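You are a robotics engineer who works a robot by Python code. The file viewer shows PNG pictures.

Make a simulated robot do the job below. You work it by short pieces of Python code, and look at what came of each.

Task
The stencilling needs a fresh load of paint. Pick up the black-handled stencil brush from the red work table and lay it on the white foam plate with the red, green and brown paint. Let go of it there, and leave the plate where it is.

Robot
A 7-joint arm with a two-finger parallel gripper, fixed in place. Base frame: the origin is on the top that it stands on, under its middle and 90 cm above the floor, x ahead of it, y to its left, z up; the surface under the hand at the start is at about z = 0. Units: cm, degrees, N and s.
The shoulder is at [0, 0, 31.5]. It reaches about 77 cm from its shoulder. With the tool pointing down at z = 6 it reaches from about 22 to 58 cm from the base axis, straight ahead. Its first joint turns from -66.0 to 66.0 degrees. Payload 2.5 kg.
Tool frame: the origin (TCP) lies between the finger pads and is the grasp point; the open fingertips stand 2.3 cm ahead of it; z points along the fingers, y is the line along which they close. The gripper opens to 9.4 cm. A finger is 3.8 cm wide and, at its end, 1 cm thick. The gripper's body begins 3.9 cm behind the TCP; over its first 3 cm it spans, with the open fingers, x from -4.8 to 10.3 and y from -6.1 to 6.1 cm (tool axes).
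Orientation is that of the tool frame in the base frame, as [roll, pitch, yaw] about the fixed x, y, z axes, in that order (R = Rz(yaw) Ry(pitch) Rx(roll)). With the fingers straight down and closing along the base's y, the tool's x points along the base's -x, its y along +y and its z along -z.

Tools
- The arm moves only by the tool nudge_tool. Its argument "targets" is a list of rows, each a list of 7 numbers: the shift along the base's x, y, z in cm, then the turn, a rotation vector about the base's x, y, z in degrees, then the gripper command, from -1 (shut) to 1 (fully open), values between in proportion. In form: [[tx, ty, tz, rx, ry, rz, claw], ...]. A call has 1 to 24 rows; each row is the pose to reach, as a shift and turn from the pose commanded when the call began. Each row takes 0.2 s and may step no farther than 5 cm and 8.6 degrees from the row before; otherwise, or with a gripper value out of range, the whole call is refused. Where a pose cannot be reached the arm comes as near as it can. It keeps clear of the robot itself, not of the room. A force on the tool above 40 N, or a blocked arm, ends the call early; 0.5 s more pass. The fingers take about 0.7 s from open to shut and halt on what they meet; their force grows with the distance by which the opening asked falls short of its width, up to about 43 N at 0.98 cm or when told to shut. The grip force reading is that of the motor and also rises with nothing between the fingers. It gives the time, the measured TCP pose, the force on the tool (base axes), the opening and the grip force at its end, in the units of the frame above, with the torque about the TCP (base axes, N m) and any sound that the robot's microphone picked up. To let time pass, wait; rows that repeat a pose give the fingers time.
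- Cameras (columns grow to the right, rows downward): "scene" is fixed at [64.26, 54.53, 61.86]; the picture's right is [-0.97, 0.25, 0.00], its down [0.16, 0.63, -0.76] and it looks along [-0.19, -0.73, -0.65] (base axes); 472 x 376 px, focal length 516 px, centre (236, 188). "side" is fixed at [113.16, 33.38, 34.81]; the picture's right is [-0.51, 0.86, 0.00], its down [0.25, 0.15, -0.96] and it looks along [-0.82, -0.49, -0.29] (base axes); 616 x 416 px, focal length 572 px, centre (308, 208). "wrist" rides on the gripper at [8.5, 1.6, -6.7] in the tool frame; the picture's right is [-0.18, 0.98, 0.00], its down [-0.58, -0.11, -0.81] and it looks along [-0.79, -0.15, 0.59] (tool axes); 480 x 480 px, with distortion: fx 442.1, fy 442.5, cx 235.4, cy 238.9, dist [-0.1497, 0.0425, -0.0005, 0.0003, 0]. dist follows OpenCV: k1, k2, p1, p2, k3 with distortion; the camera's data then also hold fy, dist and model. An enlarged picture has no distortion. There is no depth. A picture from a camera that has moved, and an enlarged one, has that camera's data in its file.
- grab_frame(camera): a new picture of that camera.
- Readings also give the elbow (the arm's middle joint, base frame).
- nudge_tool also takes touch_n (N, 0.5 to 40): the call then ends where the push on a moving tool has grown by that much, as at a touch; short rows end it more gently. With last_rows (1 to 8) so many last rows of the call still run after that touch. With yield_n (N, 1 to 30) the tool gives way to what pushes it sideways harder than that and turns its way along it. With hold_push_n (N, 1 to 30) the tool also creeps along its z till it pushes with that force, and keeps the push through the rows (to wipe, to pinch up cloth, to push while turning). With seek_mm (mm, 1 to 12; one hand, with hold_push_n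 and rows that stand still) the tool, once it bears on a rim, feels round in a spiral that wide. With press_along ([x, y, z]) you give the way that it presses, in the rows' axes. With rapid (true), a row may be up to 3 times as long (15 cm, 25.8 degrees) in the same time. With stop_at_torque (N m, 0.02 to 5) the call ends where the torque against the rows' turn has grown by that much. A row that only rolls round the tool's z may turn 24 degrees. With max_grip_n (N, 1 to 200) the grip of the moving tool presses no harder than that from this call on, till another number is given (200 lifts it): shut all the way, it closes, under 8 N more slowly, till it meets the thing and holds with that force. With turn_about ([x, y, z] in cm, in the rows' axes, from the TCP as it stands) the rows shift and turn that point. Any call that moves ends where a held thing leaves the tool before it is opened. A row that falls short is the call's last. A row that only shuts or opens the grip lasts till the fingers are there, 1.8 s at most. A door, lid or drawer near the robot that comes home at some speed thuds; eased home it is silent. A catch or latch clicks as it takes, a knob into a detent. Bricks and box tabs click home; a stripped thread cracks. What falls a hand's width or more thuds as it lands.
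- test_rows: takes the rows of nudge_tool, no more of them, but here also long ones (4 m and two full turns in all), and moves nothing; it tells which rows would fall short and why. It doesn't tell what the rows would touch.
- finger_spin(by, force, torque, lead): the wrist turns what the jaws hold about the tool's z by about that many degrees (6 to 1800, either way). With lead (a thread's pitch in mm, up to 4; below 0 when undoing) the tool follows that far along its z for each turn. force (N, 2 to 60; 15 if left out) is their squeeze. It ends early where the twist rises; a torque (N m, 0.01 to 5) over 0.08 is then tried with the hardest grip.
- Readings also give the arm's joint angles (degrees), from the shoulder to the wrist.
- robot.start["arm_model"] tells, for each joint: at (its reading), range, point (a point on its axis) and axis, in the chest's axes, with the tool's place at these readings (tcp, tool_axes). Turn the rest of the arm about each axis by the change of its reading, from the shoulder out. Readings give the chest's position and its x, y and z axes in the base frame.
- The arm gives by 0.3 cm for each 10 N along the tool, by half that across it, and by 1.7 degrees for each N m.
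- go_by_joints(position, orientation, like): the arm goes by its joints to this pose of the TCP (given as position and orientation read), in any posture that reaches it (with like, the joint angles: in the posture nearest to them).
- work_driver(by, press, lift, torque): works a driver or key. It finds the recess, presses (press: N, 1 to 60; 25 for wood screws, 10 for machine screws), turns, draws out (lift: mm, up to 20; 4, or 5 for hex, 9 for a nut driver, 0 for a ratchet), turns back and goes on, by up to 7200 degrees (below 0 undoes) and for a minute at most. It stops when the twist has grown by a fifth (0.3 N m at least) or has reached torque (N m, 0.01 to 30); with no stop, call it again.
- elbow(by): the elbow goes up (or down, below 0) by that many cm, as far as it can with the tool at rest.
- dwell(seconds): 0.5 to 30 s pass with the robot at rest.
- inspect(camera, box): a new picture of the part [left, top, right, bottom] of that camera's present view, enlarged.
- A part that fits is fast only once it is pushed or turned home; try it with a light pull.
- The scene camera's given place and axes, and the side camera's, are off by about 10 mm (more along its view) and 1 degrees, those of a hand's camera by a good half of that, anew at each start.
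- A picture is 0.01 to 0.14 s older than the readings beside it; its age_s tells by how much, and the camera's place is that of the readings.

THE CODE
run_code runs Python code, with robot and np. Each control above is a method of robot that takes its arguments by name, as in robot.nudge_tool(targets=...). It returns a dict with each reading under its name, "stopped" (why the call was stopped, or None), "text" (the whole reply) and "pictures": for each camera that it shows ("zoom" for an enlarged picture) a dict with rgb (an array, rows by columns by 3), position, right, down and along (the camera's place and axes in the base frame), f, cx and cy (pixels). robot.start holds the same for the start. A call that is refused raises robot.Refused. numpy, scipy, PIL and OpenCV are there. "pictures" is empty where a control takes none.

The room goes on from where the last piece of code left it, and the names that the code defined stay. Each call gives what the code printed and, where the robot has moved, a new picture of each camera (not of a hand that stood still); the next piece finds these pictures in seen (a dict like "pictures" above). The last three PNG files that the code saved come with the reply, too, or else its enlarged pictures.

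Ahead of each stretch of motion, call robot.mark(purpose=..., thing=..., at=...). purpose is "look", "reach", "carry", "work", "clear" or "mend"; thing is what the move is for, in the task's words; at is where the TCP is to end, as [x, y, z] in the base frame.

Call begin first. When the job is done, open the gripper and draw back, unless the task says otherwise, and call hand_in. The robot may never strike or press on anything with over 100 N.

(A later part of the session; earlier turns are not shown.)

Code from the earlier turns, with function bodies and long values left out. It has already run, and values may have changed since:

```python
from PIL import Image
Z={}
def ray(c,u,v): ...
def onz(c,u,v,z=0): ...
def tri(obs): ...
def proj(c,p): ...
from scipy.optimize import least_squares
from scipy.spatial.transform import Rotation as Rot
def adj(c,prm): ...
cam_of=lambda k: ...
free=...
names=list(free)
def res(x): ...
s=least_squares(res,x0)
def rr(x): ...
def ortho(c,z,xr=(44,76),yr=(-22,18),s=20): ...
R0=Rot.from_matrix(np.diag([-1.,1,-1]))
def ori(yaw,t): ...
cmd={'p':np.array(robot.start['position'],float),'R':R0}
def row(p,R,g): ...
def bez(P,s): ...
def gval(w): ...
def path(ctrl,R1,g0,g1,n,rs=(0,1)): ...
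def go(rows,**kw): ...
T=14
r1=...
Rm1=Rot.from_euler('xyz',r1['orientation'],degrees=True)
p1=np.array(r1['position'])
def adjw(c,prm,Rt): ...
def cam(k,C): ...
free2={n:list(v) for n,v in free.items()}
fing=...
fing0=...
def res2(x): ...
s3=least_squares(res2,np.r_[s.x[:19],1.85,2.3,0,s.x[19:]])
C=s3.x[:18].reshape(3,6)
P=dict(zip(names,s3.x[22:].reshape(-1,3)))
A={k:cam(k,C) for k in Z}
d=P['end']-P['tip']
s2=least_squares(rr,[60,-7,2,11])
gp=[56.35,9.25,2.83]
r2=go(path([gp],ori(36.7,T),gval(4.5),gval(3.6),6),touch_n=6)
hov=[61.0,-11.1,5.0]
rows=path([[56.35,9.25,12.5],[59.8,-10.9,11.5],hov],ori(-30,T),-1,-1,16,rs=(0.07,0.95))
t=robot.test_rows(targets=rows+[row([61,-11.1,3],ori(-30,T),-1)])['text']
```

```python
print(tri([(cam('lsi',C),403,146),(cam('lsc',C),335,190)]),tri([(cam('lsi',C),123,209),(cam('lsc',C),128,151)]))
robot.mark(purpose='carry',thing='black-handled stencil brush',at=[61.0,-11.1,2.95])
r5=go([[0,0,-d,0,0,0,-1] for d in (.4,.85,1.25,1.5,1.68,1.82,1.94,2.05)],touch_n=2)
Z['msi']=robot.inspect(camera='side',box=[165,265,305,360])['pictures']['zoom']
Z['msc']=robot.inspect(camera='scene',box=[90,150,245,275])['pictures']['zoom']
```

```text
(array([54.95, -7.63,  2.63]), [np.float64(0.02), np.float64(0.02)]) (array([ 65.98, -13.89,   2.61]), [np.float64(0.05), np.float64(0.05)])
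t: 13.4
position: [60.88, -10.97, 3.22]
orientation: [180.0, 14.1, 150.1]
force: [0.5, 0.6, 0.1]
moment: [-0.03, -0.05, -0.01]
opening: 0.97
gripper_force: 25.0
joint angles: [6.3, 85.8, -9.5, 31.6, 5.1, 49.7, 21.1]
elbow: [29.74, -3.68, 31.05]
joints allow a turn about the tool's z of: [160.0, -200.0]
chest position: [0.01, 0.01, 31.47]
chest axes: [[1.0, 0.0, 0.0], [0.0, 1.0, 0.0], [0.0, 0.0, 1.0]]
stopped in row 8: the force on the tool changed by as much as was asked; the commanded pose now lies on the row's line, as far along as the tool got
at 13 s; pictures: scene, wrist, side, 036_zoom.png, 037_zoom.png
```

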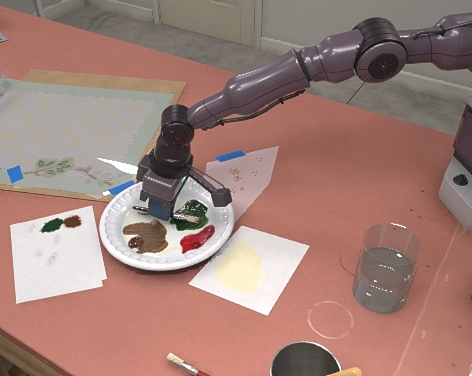

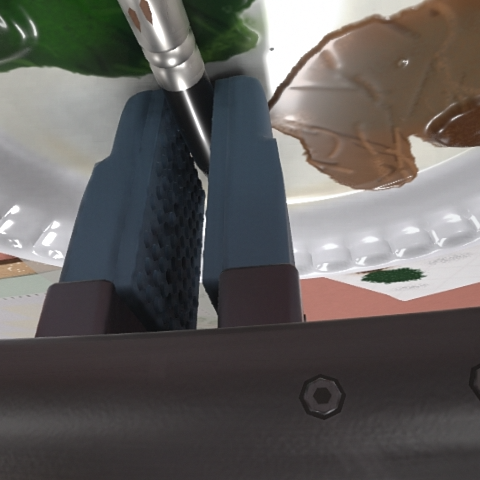

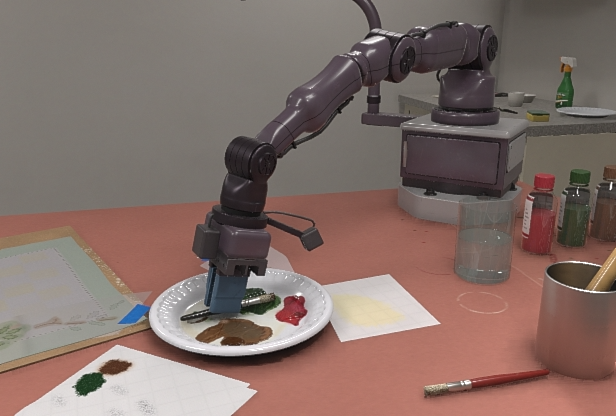

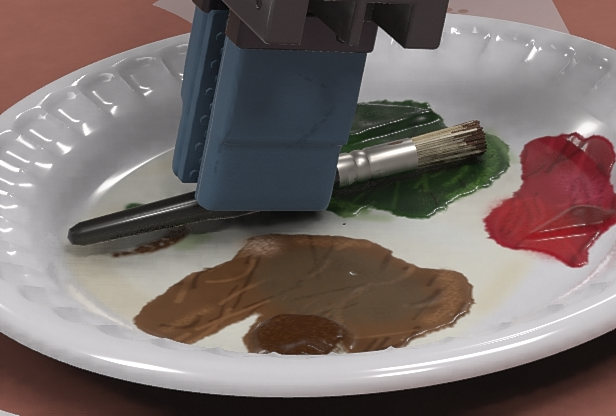

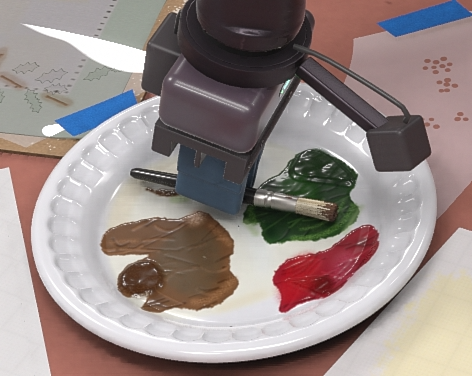

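```python
up=[56.5,-9.3,15.0]
g=gval(2.6)
rows=[[0,0,0,0,0,0,g]]+path([[60.6,-10.85,9.5],up],cmd['R'],g,g,9)
for x in rows[1:]:
    x[6]=g+(1-g)*float(np.clip((x[2]-2.5)/8.5,0,1))
t=robot.test_rows(targets=rows)['text'];print(t)
if 'every row' in t:
    robot.mark(purpose='clear',thing='black-handled stencil brush',at=up)
    r6=go(rows)
    Z['nsi']=robot.inspect(camera='side',box=[140,245,345,375])['pictures']['zoom']
    Z['nsc']=robot.inspect(camera='scene',box=[90,160,245,285])['pictures']['zoom']
```

```text
every row is in reach
t: 16.3
position: [56.57, -9.33, 15.05]
orientation: [179.8, 14.1, 150.1]
force: [-0.7, 0.0, -0.3]
moment: [0.03, -0.01, 0.01]
opening: 9.38
gripper_force: 0.1
joint angles: [2.6, 57.7, -10.0, 65.2, 4.5, 44.3, 20.1]
elbow: [26.42, -1.91, 45.09]
joints allow a turn about the tool's z of: [170.0, -220.0]
chest position: [0.01, 0.01, 31.47]
chest axes: [[1.0, 0.0, 0.0], [0.0, 1.0, 0.0], [0.0, 0.0, 1.0]]
at 16 s; pictures: scene, wrist, side, 041_zoom.png, 042_zoom.png
```

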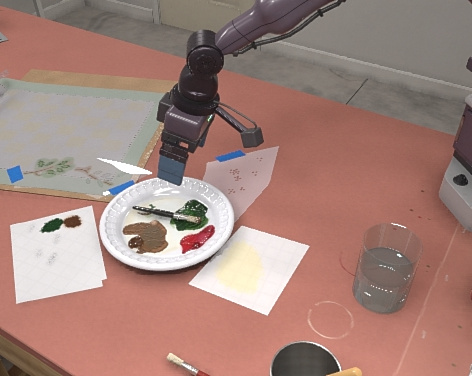

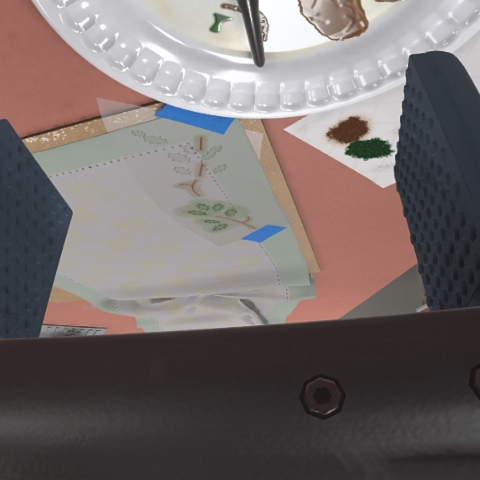

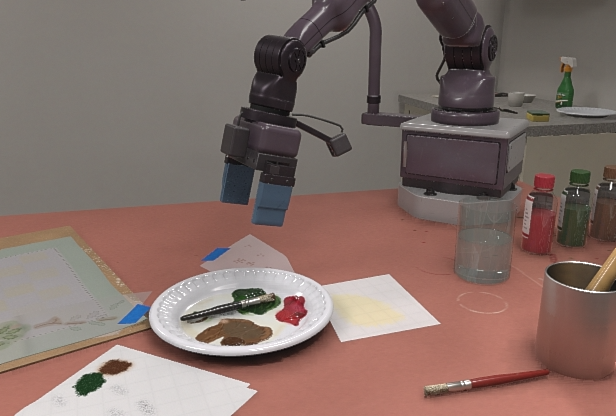

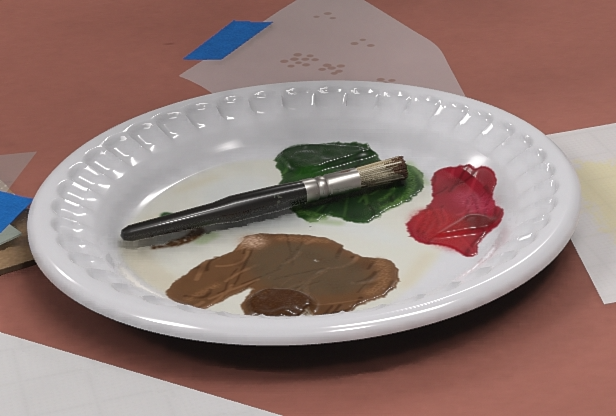

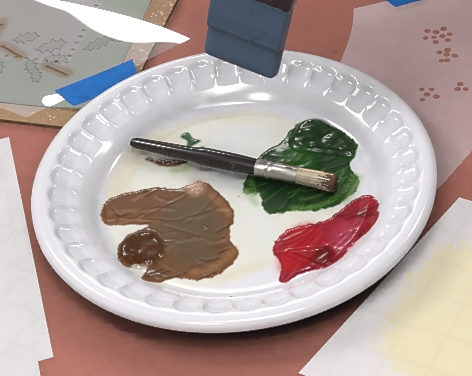

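Request:
hand_in()

```text
Handed in.
```

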